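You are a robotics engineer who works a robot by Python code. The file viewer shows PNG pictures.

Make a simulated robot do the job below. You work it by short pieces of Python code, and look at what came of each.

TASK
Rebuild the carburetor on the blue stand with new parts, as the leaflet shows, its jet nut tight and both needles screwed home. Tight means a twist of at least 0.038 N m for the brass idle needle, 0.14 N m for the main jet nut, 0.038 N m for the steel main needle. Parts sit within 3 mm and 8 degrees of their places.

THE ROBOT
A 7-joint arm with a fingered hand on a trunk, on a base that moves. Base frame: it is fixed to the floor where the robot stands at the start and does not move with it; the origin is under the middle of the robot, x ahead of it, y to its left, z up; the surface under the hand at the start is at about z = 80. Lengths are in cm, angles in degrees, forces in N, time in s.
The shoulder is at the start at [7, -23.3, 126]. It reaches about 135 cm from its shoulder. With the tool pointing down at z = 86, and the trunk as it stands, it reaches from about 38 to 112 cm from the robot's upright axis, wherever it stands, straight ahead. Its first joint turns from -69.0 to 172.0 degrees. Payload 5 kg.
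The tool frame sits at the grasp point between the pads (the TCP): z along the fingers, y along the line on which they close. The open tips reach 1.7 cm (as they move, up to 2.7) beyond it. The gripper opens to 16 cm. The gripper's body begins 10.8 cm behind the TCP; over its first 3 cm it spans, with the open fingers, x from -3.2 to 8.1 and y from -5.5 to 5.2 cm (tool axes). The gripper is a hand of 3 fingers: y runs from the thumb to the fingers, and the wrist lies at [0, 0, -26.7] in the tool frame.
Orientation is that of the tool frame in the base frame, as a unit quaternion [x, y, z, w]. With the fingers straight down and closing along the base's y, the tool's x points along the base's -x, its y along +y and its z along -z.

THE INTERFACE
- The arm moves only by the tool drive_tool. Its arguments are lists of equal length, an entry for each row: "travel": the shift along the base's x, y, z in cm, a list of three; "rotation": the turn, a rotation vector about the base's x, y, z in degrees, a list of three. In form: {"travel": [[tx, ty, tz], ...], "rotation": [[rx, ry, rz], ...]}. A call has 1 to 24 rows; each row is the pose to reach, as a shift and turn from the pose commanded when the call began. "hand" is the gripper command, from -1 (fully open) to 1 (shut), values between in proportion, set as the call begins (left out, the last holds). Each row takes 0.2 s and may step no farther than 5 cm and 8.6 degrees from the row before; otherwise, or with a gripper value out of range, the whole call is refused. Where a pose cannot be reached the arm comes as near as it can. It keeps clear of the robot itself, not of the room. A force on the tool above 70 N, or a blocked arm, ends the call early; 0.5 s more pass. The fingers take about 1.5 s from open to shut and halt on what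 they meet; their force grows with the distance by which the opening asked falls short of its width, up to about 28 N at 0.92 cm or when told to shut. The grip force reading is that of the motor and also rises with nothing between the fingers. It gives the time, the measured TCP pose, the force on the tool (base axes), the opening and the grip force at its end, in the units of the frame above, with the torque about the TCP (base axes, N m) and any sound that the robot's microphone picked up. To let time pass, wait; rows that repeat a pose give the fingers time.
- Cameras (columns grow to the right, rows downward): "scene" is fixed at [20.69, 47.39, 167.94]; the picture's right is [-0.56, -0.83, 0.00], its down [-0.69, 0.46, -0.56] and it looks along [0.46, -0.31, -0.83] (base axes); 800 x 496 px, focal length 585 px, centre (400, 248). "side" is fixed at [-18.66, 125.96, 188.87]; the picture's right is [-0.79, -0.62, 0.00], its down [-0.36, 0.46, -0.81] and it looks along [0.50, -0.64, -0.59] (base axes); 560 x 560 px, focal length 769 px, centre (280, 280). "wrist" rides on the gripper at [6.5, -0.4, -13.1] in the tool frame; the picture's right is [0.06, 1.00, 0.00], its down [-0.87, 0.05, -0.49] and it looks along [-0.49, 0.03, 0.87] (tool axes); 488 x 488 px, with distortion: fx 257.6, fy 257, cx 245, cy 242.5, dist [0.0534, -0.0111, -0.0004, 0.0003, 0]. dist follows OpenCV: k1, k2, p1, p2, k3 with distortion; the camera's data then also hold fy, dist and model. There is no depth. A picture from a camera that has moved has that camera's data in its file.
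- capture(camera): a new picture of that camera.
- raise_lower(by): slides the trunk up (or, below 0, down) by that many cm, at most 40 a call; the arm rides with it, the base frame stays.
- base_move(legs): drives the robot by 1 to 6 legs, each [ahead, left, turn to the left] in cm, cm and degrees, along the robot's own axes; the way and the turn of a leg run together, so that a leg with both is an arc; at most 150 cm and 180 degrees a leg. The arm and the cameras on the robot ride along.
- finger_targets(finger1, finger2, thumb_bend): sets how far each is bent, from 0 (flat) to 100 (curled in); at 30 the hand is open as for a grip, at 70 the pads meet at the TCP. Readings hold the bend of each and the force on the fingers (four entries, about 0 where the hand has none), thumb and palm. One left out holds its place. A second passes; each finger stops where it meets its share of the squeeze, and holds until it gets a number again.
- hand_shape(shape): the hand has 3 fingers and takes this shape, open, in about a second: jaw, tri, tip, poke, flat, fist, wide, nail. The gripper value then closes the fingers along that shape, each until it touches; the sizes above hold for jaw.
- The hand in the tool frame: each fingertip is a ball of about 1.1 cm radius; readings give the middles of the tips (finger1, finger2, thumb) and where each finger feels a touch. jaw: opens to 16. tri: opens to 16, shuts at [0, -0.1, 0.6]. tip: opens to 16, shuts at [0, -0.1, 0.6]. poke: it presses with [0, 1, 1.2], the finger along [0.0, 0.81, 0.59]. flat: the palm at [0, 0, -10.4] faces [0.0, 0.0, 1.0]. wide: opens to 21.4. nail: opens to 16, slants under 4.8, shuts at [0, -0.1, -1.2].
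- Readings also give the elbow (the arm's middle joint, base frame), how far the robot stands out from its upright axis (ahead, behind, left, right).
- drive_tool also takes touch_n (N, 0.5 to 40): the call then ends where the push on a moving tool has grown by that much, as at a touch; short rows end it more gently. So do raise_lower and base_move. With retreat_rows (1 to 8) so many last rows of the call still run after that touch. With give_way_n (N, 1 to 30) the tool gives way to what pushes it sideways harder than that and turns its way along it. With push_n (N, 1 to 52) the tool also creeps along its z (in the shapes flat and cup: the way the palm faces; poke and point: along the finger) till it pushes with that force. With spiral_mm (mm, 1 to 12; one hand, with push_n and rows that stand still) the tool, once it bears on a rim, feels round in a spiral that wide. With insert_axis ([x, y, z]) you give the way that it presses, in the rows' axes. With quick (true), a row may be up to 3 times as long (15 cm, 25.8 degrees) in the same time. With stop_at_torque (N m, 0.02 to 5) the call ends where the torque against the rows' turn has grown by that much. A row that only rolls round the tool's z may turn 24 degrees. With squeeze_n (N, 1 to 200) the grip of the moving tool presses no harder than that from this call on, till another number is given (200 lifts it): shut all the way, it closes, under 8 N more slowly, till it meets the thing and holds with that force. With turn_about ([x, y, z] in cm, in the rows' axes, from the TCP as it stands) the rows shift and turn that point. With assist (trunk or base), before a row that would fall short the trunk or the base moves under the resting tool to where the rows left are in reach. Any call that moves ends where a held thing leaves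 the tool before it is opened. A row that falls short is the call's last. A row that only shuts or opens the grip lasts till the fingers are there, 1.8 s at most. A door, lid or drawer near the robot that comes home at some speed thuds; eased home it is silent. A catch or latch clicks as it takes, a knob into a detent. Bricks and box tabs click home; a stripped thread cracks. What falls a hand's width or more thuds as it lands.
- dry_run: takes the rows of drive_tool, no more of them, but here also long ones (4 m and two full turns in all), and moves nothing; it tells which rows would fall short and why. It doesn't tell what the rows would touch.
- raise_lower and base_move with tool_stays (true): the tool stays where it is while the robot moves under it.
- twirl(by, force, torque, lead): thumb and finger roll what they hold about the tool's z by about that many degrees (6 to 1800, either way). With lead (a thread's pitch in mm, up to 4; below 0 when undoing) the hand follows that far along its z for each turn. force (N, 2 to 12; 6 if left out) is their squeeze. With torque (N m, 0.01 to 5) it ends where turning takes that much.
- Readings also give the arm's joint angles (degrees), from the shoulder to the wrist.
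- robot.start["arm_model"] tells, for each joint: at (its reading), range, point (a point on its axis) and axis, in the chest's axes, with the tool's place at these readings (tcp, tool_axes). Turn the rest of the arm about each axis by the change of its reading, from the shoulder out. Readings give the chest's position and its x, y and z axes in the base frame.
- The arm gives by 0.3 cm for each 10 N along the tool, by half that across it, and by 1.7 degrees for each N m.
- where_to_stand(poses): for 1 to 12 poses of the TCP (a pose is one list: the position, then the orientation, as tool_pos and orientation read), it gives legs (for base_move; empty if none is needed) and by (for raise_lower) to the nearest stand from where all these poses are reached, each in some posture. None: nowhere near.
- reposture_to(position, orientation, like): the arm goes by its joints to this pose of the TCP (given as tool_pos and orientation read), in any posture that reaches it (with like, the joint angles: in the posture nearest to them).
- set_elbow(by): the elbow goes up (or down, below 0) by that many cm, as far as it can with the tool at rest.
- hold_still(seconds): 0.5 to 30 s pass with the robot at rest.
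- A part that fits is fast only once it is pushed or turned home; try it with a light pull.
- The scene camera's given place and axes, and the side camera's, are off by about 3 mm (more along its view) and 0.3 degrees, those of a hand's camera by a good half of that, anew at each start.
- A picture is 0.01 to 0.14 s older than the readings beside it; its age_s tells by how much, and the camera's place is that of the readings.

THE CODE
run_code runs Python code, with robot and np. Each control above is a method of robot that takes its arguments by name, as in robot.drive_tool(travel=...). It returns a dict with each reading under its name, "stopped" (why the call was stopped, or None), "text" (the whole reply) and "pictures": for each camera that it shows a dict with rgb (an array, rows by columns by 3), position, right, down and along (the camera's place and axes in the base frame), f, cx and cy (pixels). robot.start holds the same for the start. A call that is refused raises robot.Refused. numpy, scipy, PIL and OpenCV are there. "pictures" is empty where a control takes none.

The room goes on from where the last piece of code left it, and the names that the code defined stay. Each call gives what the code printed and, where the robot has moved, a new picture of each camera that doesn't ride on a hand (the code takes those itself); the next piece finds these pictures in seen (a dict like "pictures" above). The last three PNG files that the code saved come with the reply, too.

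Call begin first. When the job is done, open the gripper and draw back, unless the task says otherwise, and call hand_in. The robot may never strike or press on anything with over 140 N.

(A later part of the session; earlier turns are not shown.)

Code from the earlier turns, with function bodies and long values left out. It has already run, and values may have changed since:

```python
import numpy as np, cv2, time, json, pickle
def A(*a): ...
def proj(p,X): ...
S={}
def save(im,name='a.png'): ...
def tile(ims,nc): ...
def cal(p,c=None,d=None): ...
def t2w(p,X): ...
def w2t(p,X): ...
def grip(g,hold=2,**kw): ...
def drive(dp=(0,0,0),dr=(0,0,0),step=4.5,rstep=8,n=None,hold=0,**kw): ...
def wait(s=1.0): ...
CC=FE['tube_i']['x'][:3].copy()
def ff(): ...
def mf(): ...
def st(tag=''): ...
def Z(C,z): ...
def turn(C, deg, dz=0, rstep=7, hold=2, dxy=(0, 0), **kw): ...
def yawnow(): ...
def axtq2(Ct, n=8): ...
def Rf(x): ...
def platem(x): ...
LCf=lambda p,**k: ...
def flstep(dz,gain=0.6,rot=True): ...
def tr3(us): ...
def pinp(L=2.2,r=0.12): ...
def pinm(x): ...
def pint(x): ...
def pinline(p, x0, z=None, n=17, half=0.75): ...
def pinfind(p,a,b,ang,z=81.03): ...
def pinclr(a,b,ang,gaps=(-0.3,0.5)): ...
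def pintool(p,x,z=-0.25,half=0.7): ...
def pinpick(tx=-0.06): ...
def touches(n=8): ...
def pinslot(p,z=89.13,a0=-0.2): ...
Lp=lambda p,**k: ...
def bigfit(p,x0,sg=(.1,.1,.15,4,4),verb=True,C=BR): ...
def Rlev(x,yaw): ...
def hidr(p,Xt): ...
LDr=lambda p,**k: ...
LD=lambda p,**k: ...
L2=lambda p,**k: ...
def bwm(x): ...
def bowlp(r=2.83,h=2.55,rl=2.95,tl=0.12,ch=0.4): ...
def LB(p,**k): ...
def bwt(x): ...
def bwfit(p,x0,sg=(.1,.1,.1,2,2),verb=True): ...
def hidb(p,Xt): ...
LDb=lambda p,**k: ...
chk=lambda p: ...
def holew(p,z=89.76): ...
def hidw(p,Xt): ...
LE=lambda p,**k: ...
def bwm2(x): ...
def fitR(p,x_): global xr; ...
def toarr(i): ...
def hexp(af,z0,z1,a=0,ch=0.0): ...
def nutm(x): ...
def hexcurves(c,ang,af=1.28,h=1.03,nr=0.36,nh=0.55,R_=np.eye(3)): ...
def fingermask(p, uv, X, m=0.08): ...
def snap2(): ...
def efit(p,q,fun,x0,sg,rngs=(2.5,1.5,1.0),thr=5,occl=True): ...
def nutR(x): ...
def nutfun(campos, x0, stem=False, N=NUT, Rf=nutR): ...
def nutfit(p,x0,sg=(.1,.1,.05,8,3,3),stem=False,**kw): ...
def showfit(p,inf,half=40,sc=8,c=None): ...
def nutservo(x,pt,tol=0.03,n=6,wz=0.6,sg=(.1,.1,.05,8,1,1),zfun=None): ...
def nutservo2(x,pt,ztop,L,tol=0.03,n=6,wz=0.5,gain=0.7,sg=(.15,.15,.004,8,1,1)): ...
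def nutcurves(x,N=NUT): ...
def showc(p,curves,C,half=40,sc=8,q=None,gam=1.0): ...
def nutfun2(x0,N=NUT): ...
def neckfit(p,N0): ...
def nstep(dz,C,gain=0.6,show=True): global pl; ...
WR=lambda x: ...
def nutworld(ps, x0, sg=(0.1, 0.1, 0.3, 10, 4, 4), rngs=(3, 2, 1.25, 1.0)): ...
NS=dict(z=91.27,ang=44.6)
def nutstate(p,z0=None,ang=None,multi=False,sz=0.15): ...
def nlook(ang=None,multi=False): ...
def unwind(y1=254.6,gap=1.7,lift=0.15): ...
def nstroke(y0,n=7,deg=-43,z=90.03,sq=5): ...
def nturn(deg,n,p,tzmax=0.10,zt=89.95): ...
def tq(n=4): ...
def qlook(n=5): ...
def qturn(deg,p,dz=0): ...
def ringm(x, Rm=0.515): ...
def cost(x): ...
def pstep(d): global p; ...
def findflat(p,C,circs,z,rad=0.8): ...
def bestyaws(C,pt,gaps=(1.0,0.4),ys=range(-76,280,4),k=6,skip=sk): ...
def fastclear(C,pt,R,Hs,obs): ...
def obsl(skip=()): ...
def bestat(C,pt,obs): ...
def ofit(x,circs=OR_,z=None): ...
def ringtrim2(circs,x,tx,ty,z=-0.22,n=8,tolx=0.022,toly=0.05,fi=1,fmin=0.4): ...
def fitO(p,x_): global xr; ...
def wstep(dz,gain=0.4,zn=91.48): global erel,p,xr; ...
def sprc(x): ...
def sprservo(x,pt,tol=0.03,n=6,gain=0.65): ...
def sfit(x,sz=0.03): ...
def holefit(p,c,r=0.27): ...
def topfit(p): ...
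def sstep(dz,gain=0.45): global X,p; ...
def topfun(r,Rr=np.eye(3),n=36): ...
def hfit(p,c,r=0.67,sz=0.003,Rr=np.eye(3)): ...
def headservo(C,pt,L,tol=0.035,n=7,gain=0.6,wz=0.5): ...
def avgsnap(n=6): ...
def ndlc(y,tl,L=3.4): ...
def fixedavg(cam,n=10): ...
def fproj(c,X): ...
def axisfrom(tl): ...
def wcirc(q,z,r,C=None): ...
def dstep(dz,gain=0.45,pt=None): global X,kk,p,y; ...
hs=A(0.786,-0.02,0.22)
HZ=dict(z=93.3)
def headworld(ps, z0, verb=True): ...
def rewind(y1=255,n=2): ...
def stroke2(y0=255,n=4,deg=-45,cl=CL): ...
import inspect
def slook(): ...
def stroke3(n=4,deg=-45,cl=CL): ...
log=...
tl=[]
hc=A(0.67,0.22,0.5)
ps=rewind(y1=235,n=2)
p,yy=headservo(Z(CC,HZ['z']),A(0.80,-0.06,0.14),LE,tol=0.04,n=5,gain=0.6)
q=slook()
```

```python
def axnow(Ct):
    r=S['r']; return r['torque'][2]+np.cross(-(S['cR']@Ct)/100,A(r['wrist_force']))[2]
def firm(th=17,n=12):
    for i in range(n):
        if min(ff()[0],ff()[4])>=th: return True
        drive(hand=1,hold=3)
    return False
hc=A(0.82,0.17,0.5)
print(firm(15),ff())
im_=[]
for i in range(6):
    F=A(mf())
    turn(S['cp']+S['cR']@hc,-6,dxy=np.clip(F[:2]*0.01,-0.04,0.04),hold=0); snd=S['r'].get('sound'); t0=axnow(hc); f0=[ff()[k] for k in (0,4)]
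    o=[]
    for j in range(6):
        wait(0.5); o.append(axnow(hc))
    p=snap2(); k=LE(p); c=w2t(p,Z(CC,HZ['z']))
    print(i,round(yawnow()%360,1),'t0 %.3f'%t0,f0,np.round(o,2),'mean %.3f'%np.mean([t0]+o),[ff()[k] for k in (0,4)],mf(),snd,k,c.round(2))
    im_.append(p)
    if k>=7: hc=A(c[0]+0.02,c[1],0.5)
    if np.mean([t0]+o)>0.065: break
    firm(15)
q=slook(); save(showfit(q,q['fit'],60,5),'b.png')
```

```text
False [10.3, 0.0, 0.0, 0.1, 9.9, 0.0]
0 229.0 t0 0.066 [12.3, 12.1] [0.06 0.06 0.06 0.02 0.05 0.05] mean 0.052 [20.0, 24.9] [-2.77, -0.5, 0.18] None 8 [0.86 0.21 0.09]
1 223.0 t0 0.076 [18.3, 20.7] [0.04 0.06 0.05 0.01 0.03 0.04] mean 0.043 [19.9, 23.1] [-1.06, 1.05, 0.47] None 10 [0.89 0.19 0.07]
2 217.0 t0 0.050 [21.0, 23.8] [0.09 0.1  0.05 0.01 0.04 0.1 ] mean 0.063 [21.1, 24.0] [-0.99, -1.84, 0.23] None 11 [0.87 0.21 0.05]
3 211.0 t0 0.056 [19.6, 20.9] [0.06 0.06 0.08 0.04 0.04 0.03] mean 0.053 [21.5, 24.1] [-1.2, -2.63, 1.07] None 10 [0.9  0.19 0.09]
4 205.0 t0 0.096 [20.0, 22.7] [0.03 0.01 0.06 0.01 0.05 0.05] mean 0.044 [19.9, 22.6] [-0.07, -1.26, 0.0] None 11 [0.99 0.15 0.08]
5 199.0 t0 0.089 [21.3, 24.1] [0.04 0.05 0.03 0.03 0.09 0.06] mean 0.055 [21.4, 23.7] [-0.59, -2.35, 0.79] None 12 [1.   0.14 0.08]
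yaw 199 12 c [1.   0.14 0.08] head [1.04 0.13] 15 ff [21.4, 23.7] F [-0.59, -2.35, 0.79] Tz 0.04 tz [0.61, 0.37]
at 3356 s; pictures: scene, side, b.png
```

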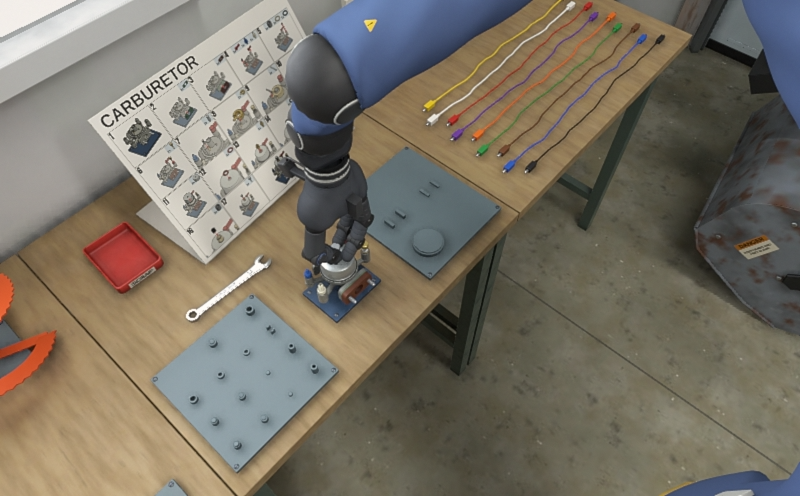

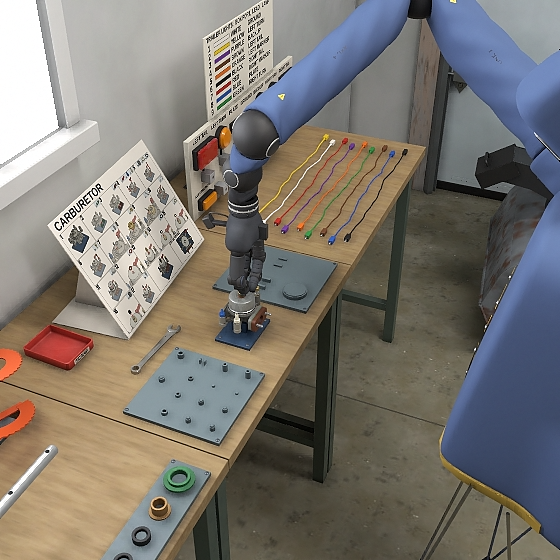

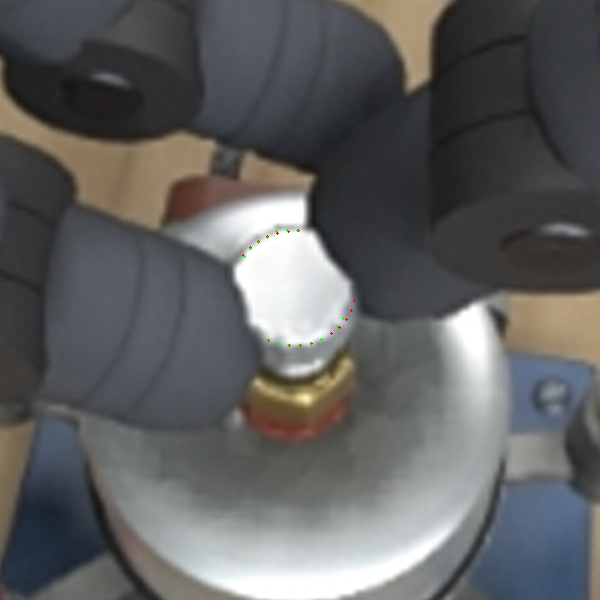

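```python
from scipy.ndimage import map_coordinates
import cv2
def unwrap(p,z=None,rr=np.linspace(0.5,0.8,31),th=np.radians(np.arange(0,360,0.5))):
    c=w2t(p,Z(CC,HZ['z'])); yy,inf=hfit(p,np.r_[c[0]+0.03,c[1],c[2]])
    Cw=t2w(p,yy[:3]); q=cal(p)
    X=np.array([[Cw+A(r*np.cos(t),r*np.sin(t),0) for t in th] for r in rr]).reshape(-1,3)
    return X,q,inf
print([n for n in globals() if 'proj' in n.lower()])
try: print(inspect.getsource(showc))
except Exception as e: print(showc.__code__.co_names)
```

```text
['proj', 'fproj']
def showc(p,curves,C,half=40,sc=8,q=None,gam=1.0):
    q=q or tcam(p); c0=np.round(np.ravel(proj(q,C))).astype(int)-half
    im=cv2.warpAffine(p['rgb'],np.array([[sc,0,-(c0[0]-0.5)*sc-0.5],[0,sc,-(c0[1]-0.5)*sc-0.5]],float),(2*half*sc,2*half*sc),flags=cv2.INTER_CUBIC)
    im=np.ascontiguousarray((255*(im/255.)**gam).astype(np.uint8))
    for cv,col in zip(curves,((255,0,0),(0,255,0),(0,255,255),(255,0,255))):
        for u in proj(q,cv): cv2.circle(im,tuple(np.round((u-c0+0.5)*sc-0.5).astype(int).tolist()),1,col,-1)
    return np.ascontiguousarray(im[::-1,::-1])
at 3356 s; pictures: none, as the robot has not moved
```

```python
def topdown(p,half=1.1,N=440):
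    c=w2t(p,Z(CC,HZ['z'])); yy,inf=hfit(p,np.r_[c[0]+0.03,c[1],c[2]])
    Cw=t2w(p,yy[:3]); q=cal(p); g=np.linspace(half,-half,N)
    X=Cw+np.stack(np.broadcast_arrays(g[:,None],g[None,:],0*g[:,None]),-1).reshape(-1,3)
    u=proj(q,X).reshape(N,N,2).astype(np.float32)
    im=cv2.remap(p['rgb'],u[...,0],u[...,1],cv2.INTER_LANCZOS4).astype(float)
    im=np.clip((im-110)*255/140,0,255).astype(np.uint8)
    for a in range(0,360,20):
        d=A(np.cos(np.radians(a)),np.sin(np.radians(a))); P=lambda r:(int((half-r*d[1])/(2*half)*N),int((half-r*d[0])/(2*half)*N))
        cv2.line(im,P(0.3),P(0.45),(255,0,0),1)
    return im
save(tile([topdown(p) for p in im_],3),'b.png')
```

```text
at 3356 s; pictures: b.png
```

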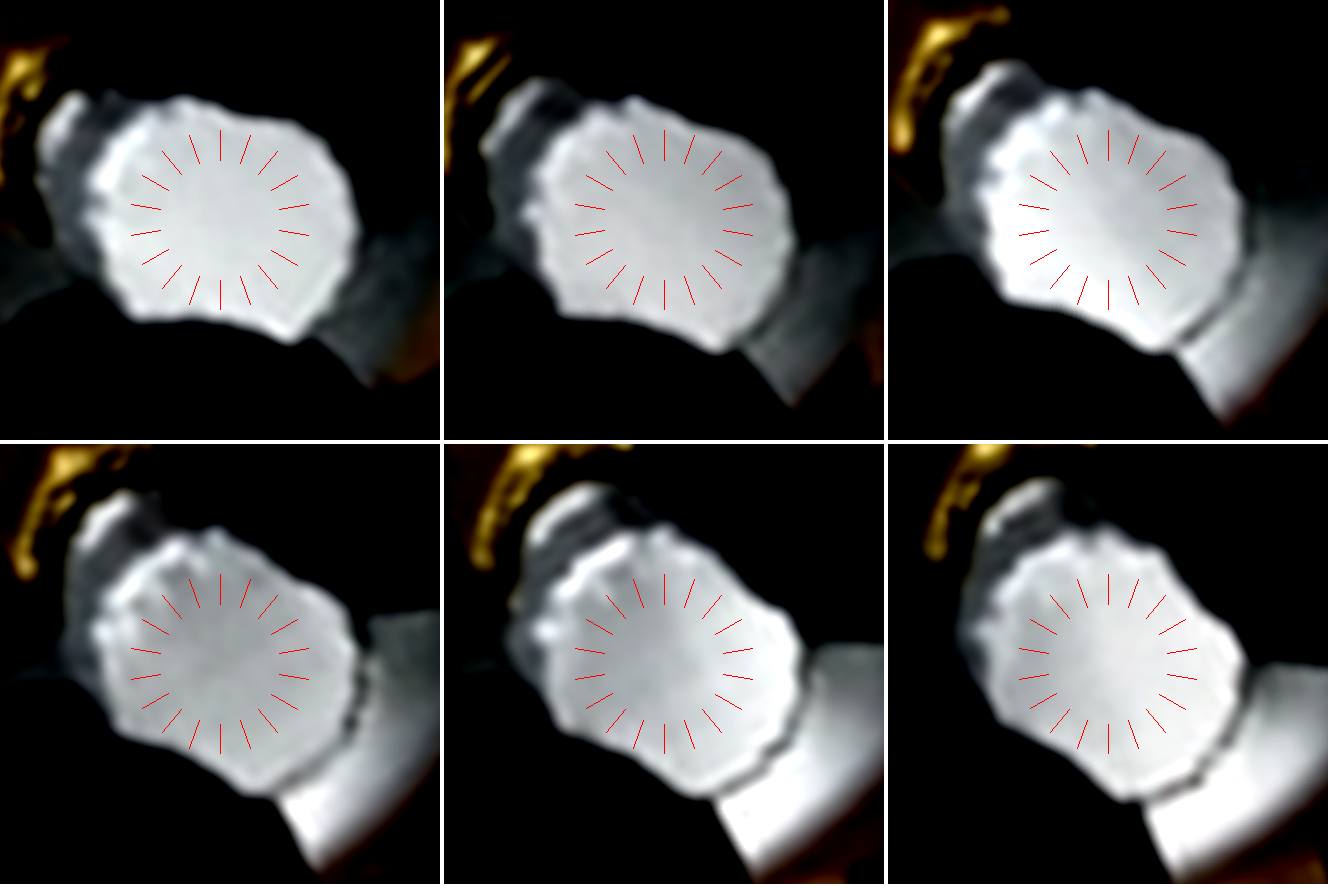

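```python
THs=np.radians(np.arange(0,360,1.0))
def rim(p,rr=(0.62,0.65,0.68,0.71,0.74)):
    c=w2t(p,Z(CC,HZ['z'])); yy,inf=hfit(p,np.r_[c[0]+0.03,c[1],c[2]])
    Cw=t2w(p,yy[:3]); q=cal(p); g=p['rgb'].astype(float).mean(2); o=[]
    for r in rr:
        u=proj(q,Cw+r*np.c_[np.cos(THs),np.sin(THs),0*THs]); o.append(map_coordinates(g,[u[:,1],u[:,0]],order=3))
    X=Cw+0.74*np.c_[np.cos(THs),np.sin(THs),0*THs]
    vis=~fingermask(p,None,np.array([w2t(p,y) for y in X]),m=0.08)
    return np.array(o),vis
from scipy.ndimage import gaussian_filter1d as gf1
def spec(p,Ns=range(8,41)):
    o,vis=rim(p); s=o[1:4].mean(0); s=s-gf1(s,12,mode='wrap'); w=gf1(vis.astype(float),4,mode='wrap')**2*vis
    return np.array([(s*w*np.exp(-1j*N*THs)).sum()/w.sum() for N in Ns])
Ns=list(range(8,41))
sp=np.array([np.abs(spec(p)) for p in ps[1:]+log[:1]+im_])
print(dict(zip(Ns,sp.mean(0).round(2))))
print(dict(zip(Ns,sp[:2].mean(0).round(2))))
```

```text
{8: np.float64(1.32), 9: np.float64(0.94), 10: np.float64(0.99), 11: np.float64(1.23), 12: np.float64(1.14), 13: np.float64(1.38), 14: np.float64(1.97), 15: np.float64(1.48), 16: np.float64(1.08), 17: np.float64(2.26), 18: np.float64(2.63), 19: np.float64(3.2), 20: np.float64(2.97), 21: np.float64(1.84), 22: np.float64(1.85), 23: np.float64(0.96), 24: np.float64(0.88), 25: np.float64(0.54), 26: np.float64(0.58), 27: np.float64(0.69), 28: np.float64(0.53), 29: np.float64(0.6), 30: np.float64(0.49), 31: np.float64(0.43), 32: np.float64(0.38), 33: np.float64(0.46), 34: np.float64(0.42), 35: np.float64(0.36), 36: np.float64(0.29), 37: np.float64(0.27), 38: np.float64(0.29), 39: np.float64(0.2), 40: np.float64(0.19)}
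{8: np.float64(1.12), 9: np.float64(1.0), 10: np.float64(0.57), 11: np.float64(0.95), 12: np.float64(1.1), 13: np.float64(0.85), 14: np.float64(1.32), 15: np.float64(2.01), 16: np.float64(0.67), 17: np.float64(2.31), 18: np.float64(1.84), 19: np.float64(2.85), 20: np.float64(0.79), 21: np.float64(1.73), 22: np.float64(1.01), 23: np.float64(0.41), 24: np.float64(0.64), 25: np.float64(0.45), 26: np.float64(0.36), 27: np.float64(0.29), 28: np.float64(0.18), 29: np.float64(0.28), 30: np.float64(0.48), 31: np.float64(0.2), 32: np.float64(0.34), 33: np.float64(0.27), 34: np.float64(0.36), 35: np.float64(0.23), 36: np.float64(0.21), 37: np.float64(0.21), 38: np.float64(0.14), 39: np.float64(0.1), 40: np.float64(0.17)}
at 3356 s; pictures: none, as the robot has not moved
```

```python
def strip(p):
    o,vis=rim(p,np.linspace(0.56,0.78,23)); s=o-gf1(o,10,axis=1,mode='wrap')
    im=np.clip(128+s*6,0,255).astype(np.uint8); im[:,~vis]//=3
    im=cv2.resize(im,(1440,92),interpolation=cv2.INTER_CUBIC); im=np.dstack([im]*3)
    for a in range(0,360,20): im[:8,a*4]=(255,0,0)
    return im
save(tile([strip(p) for p in ps[1:]+im_],1),'b.png')
for N in (18,19,20):
    print(N,[(round(float(np.abs(z)),1),round(float(-np.degrees(np.angle(z))/N),1)) for z in [spec(p,[N])[0] for p in ps[1:]+im_]])
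```

```text
18 [(2.0, -9.9), (1.7, -9.4), (3.5, -9.1), (1.9, 9.7), (2.0, 1.5), (3.2, -2.5), (4.3, -2.5), (3.5, -3.0)]
19 [(2.5, -9.0), (3.2, -7.4), (2.6, -1.1), (4.0, -5.6), (3.7, 5.2), (3.2, 2.5), (3.4, -0.7), (4.1, 0.4)]
20 [(0.9, -4.7), (0.7, -2.2), (4.0, -0.8), (2.5, -1.5), (3.1, 7.2), (4.0, 3.7), (5.3, 3.3), (4.1, 1.4)]
at 3356 s; pictures: b.png
```

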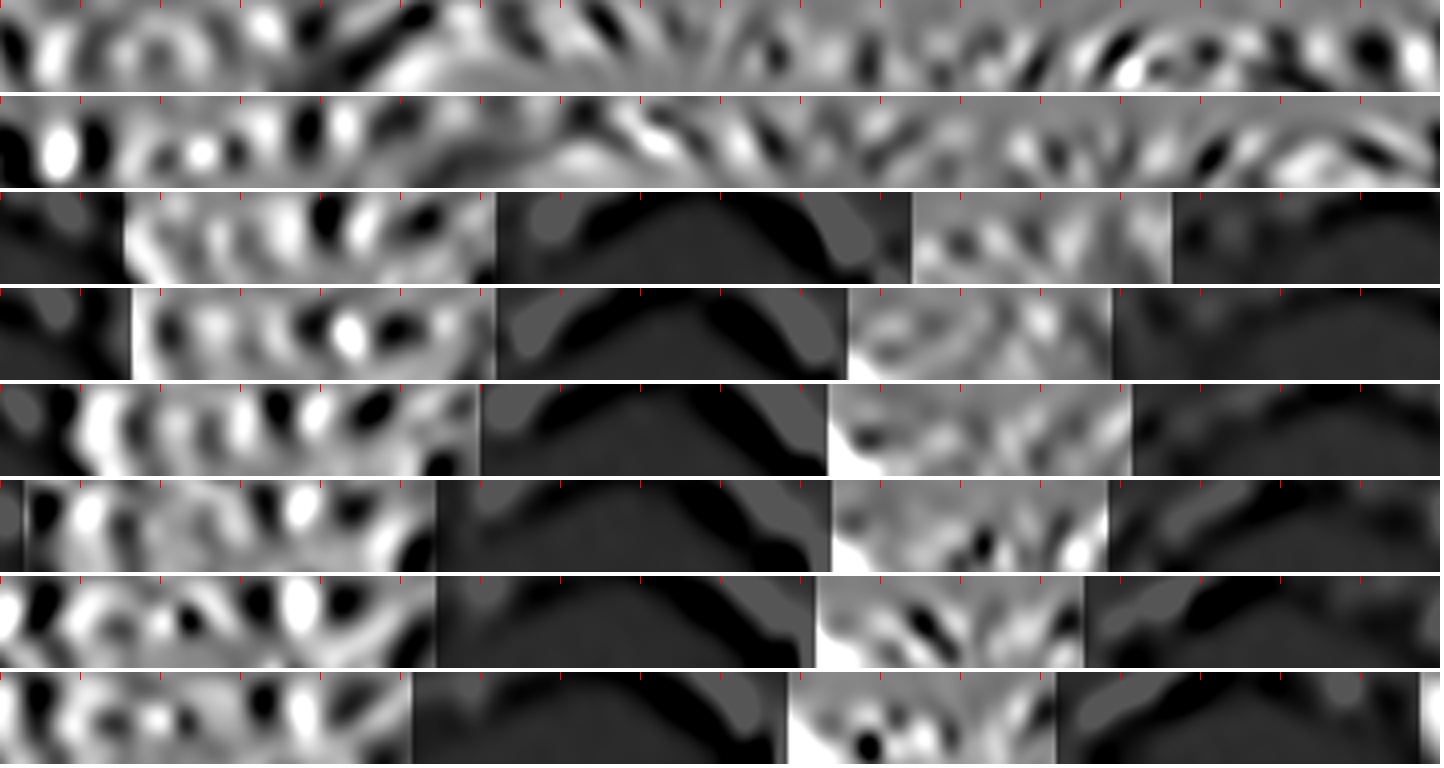

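```python
grip(2.3,hold=3)
C0=S['cp']+S['cR']@A(1.0,0.14,0.5)
turn(C0,28,rstep=8,hold=1)
p,yy=headservo(Z(CC,HZ['z']),A(0.80,0.0,0.12),LE,tol=0.04,n=5,gain=0.6)
print('free',axtq2(hs,40))
grip(0.95,hold=3); st()
drive(hand=1,squeeze_n=26,hold=6); st()
for i in range(3):
    F=A(wait(0.5)['mean force'])
    if np.linalg.norm(F[:2])<3: break
    drive(Z(np.clip(F[:2]*0.015,-0.12,0.12),0),step=0.5,hold=3)
    print(mf(),ff())
q=slook(); hc=A(q['c'][0]+0.02,q['c'][1],0.5); im2=[q]; T0=[];T1=[]
for i in range(5):
    F=A(mf()); d=S['cR']@A(np.clip((hc[0]-0.80)*0.5,-0.05,0.05),0,0)
    turn(S['cp']+S['cR']@hc,-5,dxy=d[:2]+np.clip(F[:2]*0.008,-0.03,0.03),hold=0); snd=S['r'].get('sound'); t0=axnow(hc); f0=[ff()[k] for k in (0,4)]
    o=[]
    for j in range(6):
        wait(0.5); o.append(axnow(hc))
    p=snap2(); k=LE(p); c=w2t(p,Z(CC,HZ['z'])); T0.append(t0); T1.append(np.mean(o))
    print(i,round(yawnow()%360,1),'t0 %.3f'%t0,f0,np.round(o,2),'mean %.3f'%np.mean(o),[ff()[k] for k in (0,4)],mf(),snd,k,c.round(2))
    im2.append(p)
    if k>=7: hc=A(c[0]+0.02,c[1],0.5)
    if np.mean([t0]+o)>0.07: break
print(np.mean(T0),np.mean(T1))
save(tile([strip(p) for p in im_[-1:]+im2],1),'b.png')
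```

```text
head [0.976 0.228 0.058 0.667] 24 9 [0.042 0.03 ] [0.1, 0.0, 0.0]
  head [ 0.815 -0.097  0.102  0.675] 24 9 [ 0.034 -0.044] [0.0, 0.0, 0.0]
  head [ 0.853 -0.04   0.139  0.671] 19 9 [ 0.029 -0.042] [0.0, 0.0, 0.0]
  head [ 0.799 -0.011  0.127  0.672] 19 9 [ 0.02  -0.045] [0.0, 0.0, 0.1]
free (-0.002, array([ 0.1,  0. , -0. ]))
 z 93.05 gap 0.95 gf 2.5 ff [2.0, 0.0, 0.0, 0.1, 2.1, 0.0] F [-0.64, 0.14, -0.14] T [0.01, -0.01, -0.04] tips [[1.51, 1.38, 0.54], [-1.51, 1.3, 0.62], [0.0, -1.59, 0.39]]  {'touch': [[1.11, 0.62, 0.67], None, [0.52, -0.64, 0.39]]}
 z 93.05 gap 0.66 gf 26.2 ff [15.7, 0.1, 0.1, 0.1, 20.8, 0.1] F [-2.54, 2.02, -0.1] T [-0.03, -0.05, 0.01] tips [[1.51, 1.38, 0.54], [-1.41, 0.02, -0.03], [0.04, -1.26, 0.24]]  {'touch': [[1.18, 0.67, 0.66], None, [0.36, -0.47, 0.29]]}
[-1.47, 1.66, 0.57] [16.8, 0.0, 0.0, 0.0, 20.2, 0.0]
yaw 227 8 c [0.8  0.17 0.08] head [0.84 0.19] 12 ff [16.8, 20.2] F [-1.6, 1.69, -0.02] Tz 0.01 tz [0.54, 0.31]  
0 222.0 t0 0.017 [18.8, 23.1] [0.05 0.01 0.05 0.02 0.04 0.03] mean 0.032 [19.3, 22.4] [-1.67, 0.76, 0.31] None 10 [0.8  0.19 0.06]
1 217.0 t0 0.112 [20.7, 24.1] [0.08 0.08 0.07 0.06 0.07 0.05] mean 0.070 [20.8, 23.3] [-1.73, -1.7, 0.36] None 10 [0.77 0.21 0.09]
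0.06464203820438333 0.05079250383927156
at 3394 s; pictures: scene, side, b.png
```

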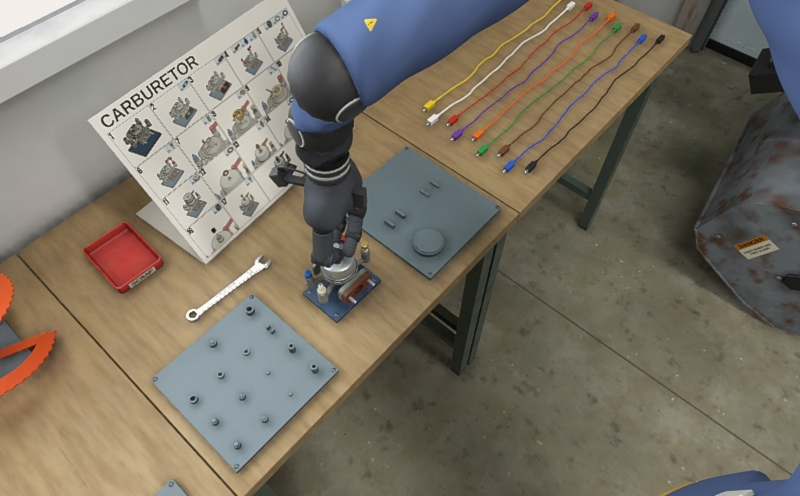

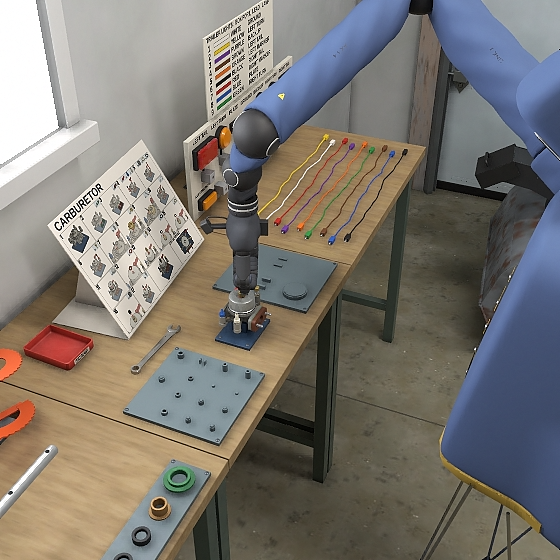

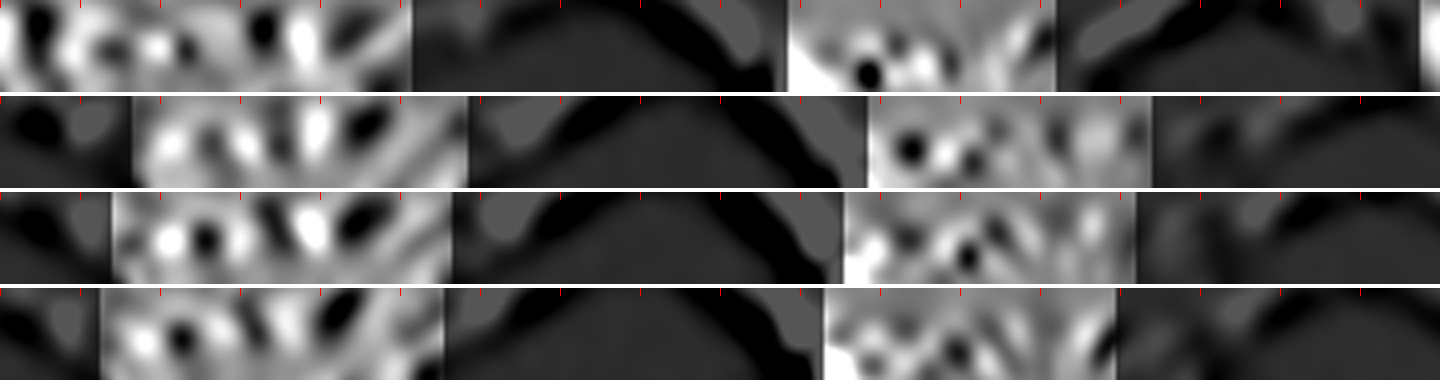

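```python
print('held',axtq2(hc,16),ff())
grip(2.6,hold=3); st()
p=snap2(); k=LE(p); p['k']=k; print(k,w2t(p,Z(CC,HZ['z'])).round(2))
try:
    x,inf=nutstate(p,90.90,-22); print('nut',x.round(2),inf['inl'])
except Exception as e: print(e)
drive((0,0,4),step=1,hold=1); st()
p2=snap2(); p2['k']=LE(p2); print(headworld([p,p2],92.92))
save(tile([showc(q,[],Z(CC,90.5),50,6,q=cal(q)) for q in (p,p2)],2),'b.png')
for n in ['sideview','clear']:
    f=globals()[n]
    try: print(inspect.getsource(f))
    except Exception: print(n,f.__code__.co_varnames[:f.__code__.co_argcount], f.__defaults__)
```

```text
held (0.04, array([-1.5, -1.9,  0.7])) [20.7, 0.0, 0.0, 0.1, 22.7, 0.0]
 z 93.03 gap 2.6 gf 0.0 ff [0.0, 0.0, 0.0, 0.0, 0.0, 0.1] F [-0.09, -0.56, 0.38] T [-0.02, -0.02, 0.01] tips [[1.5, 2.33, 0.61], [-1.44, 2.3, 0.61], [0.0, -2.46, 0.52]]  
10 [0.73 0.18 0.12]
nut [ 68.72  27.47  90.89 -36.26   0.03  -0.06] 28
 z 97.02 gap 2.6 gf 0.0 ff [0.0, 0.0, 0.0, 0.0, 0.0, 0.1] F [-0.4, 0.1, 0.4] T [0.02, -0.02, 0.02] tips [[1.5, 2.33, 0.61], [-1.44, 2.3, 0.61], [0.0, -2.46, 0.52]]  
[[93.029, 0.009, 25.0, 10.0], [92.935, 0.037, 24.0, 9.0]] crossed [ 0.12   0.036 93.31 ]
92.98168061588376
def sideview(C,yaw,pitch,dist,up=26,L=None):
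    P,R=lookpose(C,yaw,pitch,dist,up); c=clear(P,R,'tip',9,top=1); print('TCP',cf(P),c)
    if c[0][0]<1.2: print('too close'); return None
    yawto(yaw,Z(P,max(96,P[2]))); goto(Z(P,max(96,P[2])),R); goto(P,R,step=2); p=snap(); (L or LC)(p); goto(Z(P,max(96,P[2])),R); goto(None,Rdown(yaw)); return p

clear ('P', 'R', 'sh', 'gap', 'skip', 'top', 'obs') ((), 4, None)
at 3406 s; pictures: scene, side, b.png
```

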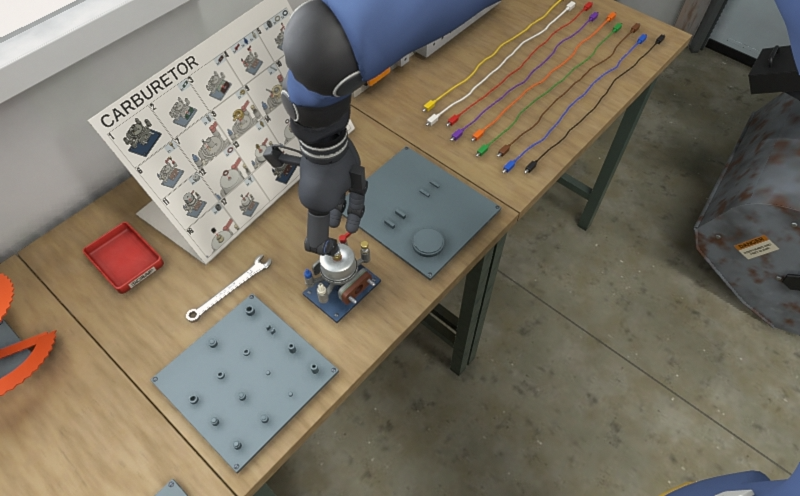

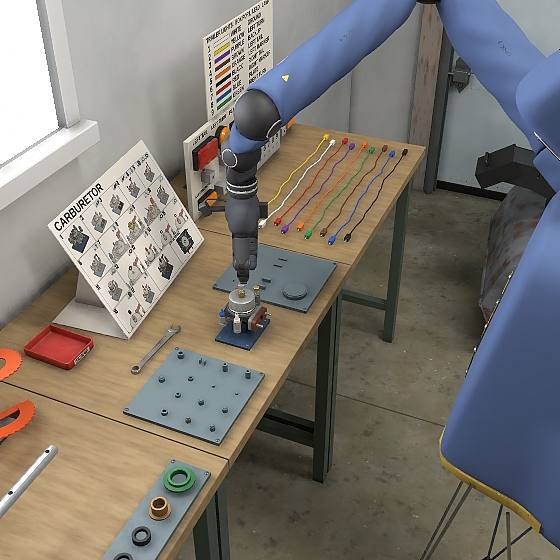

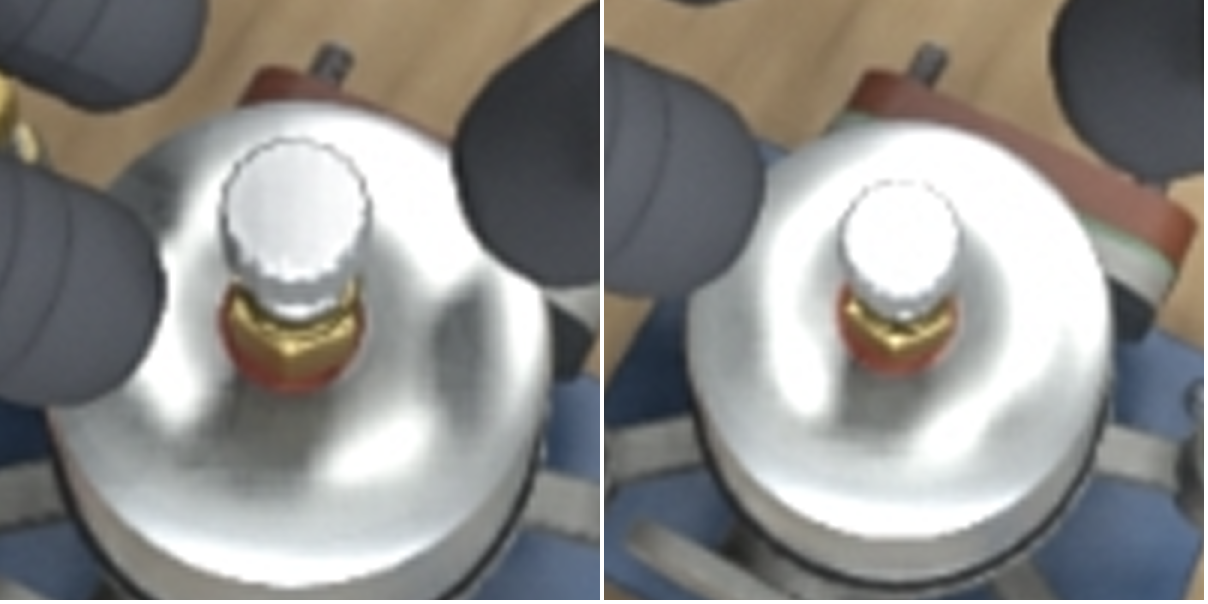

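```python
def na(p,a=-28):
    try:
        x,inf=nutstate(p,90.90,a,multi=False); return (round(x[2],2),round(x[3],1),inf['inl'],round(p.get('time',0) or 0))
    except Exception as e: return str(e)
print('light',[na(q) for q in log])
print('after 1st',[na(q) for q in ps[1:]])
print('2nd',[na(q) for q in im_])
print('3rd',[na(q) for q in im2])
print('now',na(p),na(p2))
print(NS)
print(list(p.keys()))
save(tile([showc(q,[],Z(CC,90.5),22,9,q=cal(q)) for q in [log[1]]+ps[1:]+im_+im2],4),'b.png')
```

```text
light [(np.float64(90.95), np.float64(-28.8), 23, 0), (np.float64(90.85), np.float64(-28.0), 33, 0), (np.float64(90.88), np.float64(-33.1), 25, 0), (np.float64(90.93), np.float64(-29.2), 19, 0), (np.float64(91.06), np.float64(-8.5), 20, 0)]
after 1st [(np.float64(90.75), np.float64(-44.5), 27, 0), (np.float64(90.85), np.float64(-42.2), 23, 0)]
2nd [(np.float64(91.05), np.float64(-25.4), 23, 0), (np.float64(91.01), np.float64(-14.8), 17, 0), (np.float64(91.0), np.float64(-37.6), 29, 0), (np.float64(90.93), np.float64(-20.4), 17, 0), (np.float64(90.91), np.float64(-23.1), 29, 0), (np.float64(90.88), np.float64(-15.8), 18, 0)]
3rd [(np.float64(91.01), np.float64(-29.1), 21, 0), (np.float64(90.87), np.float64(-36.5), 20, 0), (np.float64(90.89), np.float64(-43.0), 22, 0)]
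now (np.float64(90.89), np.float64(-27.8), 30, 0) (np.float64(90.78), np.float64(-19.5), 24, 0)
{'z': 90.90096345380451, 'ang': np.float64(-21.1220435464404)}
['position', 'right', 'down', 'along', 'f', 'cx', 'cy', 'fy', 'dist', 'model', 'age_s', 'rgb', 'tp', 'tR', 'tag', 'cam', 'tips', 'id', 'shape', 'd', 'flt', 'sd', 'eX', 'eXbad', 'k', 'fit', 'nx']
at 3406 s; pictures: b.png
```

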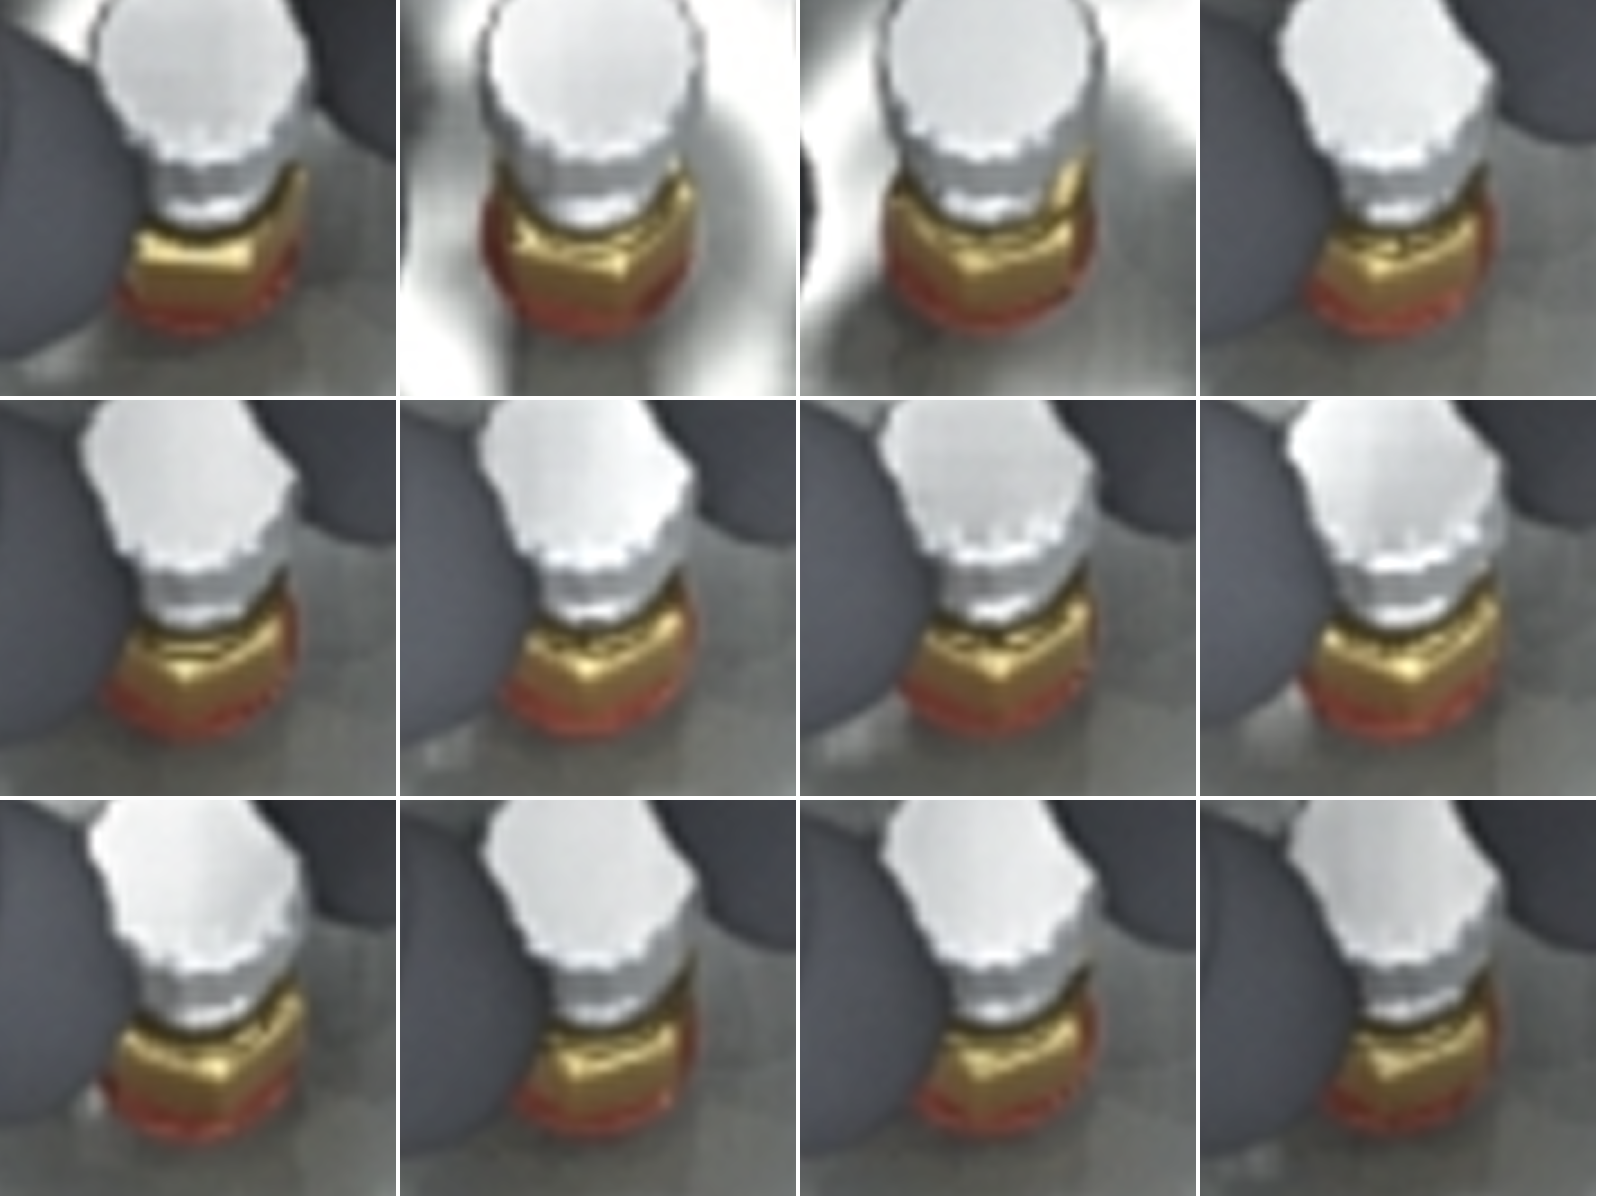

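```python
big=[(k,len(v)) for k,v in globals().items() if isinstance(v,(list,dict)) and len(v)>20 and not k.startswith('__')]
print(big)
import types
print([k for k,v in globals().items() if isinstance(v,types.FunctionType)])
print(p['id'],p['tag'])
import linecache
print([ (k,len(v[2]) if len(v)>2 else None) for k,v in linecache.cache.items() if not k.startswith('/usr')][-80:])
```

```text
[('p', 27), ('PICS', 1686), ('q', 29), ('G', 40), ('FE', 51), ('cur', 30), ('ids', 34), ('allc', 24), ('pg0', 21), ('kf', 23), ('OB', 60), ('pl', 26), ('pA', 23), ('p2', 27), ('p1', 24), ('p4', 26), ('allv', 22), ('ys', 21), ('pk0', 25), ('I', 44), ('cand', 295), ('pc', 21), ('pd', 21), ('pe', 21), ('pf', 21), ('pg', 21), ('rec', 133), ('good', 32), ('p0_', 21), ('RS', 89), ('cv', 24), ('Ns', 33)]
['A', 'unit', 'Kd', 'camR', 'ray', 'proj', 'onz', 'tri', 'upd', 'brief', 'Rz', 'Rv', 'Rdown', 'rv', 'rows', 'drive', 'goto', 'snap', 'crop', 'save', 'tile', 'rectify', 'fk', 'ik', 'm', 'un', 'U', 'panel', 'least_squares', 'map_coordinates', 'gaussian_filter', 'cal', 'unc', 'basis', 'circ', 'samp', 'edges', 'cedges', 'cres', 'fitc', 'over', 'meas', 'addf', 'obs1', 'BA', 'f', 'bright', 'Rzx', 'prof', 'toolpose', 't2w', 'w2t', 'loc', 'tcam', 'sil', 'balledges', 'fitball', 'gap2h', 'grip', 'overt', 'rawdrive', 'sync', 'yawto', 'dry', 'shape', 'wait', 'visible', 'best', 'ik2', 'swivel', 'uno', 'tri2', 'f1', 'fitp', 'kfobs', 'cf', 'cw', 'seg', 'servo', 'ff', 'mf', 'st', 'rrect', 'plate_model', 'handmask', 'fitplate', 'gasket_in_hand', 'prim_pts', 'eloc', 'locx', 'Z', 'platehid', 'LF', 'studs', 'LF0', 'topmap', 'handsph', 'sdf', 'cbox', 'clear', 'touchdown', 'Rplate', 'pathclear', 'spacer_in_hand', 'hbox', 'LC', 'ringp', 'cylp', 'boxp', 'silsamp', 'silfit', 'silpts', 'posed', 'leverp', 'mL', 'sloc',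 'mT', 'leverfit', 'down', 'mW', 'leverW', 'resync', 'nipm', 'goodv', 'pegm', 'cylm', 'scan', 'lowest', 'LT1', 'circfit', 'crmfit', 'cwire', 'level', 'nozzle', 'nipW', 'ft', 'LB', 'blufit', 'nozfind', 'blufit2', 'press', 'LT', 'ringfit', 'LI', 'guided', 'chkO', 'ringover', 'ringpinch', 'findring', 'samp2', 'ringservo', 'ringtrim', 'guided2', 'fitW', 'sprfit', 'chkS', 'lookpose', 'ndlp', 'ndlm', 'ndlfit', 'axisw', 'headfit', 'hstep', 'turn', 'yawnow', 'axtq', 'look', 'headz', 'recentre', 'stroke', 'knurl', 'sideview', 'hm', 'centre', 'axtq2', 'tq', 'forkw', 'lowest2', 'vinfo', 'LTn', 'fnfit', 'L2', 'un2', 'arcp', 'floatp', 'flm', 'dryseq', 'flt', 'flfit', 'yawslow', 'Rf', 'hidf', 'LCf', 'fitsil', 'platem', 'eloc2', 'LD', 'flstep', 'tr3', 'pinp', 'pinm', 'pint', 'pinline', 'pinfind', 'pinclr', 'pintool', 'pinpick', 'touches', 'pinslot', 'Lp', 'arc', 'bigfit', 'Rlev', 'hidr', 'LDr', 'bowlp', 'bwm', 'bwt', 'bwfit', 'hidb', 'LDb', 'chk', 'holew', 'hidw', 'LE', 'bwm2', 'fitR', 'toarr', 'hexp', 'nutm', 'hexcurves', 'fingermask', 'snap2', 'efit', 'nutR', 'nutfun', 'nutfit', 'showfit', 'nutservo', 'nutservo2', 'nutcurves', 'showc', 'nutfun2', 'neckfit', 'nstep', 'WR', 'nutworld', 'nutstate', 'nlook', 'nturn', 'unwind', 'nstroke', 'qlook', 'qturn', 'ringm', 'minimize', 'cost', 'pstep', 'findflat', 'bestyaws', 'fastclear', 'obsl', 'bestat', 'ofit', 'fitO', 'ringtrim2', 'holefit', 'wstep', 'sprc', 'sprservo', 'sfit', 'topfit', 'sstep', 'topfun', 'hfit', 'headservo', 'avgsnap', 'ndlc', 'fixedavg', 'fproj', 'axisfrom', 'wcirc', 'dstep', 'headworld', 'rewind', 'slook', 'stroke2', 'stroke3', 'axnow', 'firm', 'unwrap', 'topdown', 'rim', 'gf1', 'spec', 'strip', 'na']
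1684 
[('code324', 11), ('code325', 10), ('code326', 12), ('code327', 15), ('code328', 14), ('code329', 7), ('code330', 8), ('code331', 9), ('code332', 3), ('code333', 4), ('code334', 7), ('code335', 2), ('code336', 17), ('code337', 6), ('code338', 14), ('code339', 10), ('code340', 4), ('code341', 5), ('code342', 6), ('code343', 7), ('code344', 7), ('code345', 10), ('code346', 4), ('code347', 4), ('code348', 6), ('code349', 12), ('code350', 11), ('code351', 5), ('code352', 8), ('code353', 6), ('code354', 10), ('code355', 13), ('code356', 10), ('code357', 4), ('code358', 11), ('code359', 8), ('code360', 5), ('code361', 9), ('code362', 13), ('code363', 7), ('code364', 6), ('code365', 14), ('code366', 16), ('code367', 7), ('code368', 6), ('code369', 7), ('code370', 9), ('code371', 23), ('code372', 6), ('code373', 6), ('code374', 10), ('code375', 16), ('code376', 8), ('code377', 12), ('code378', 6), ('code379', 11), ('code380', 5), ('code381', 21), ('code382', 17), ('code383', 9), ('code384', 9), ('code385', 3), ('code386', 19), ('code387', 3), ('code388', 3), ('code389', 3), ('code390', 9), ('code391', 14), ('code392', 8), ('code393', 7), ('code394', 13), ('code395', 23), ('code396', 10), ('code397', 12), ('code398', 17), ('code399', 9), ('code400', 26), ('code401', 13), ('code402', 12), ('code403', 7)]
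at 3406 s; pictures: none, as the robot has not moved
```

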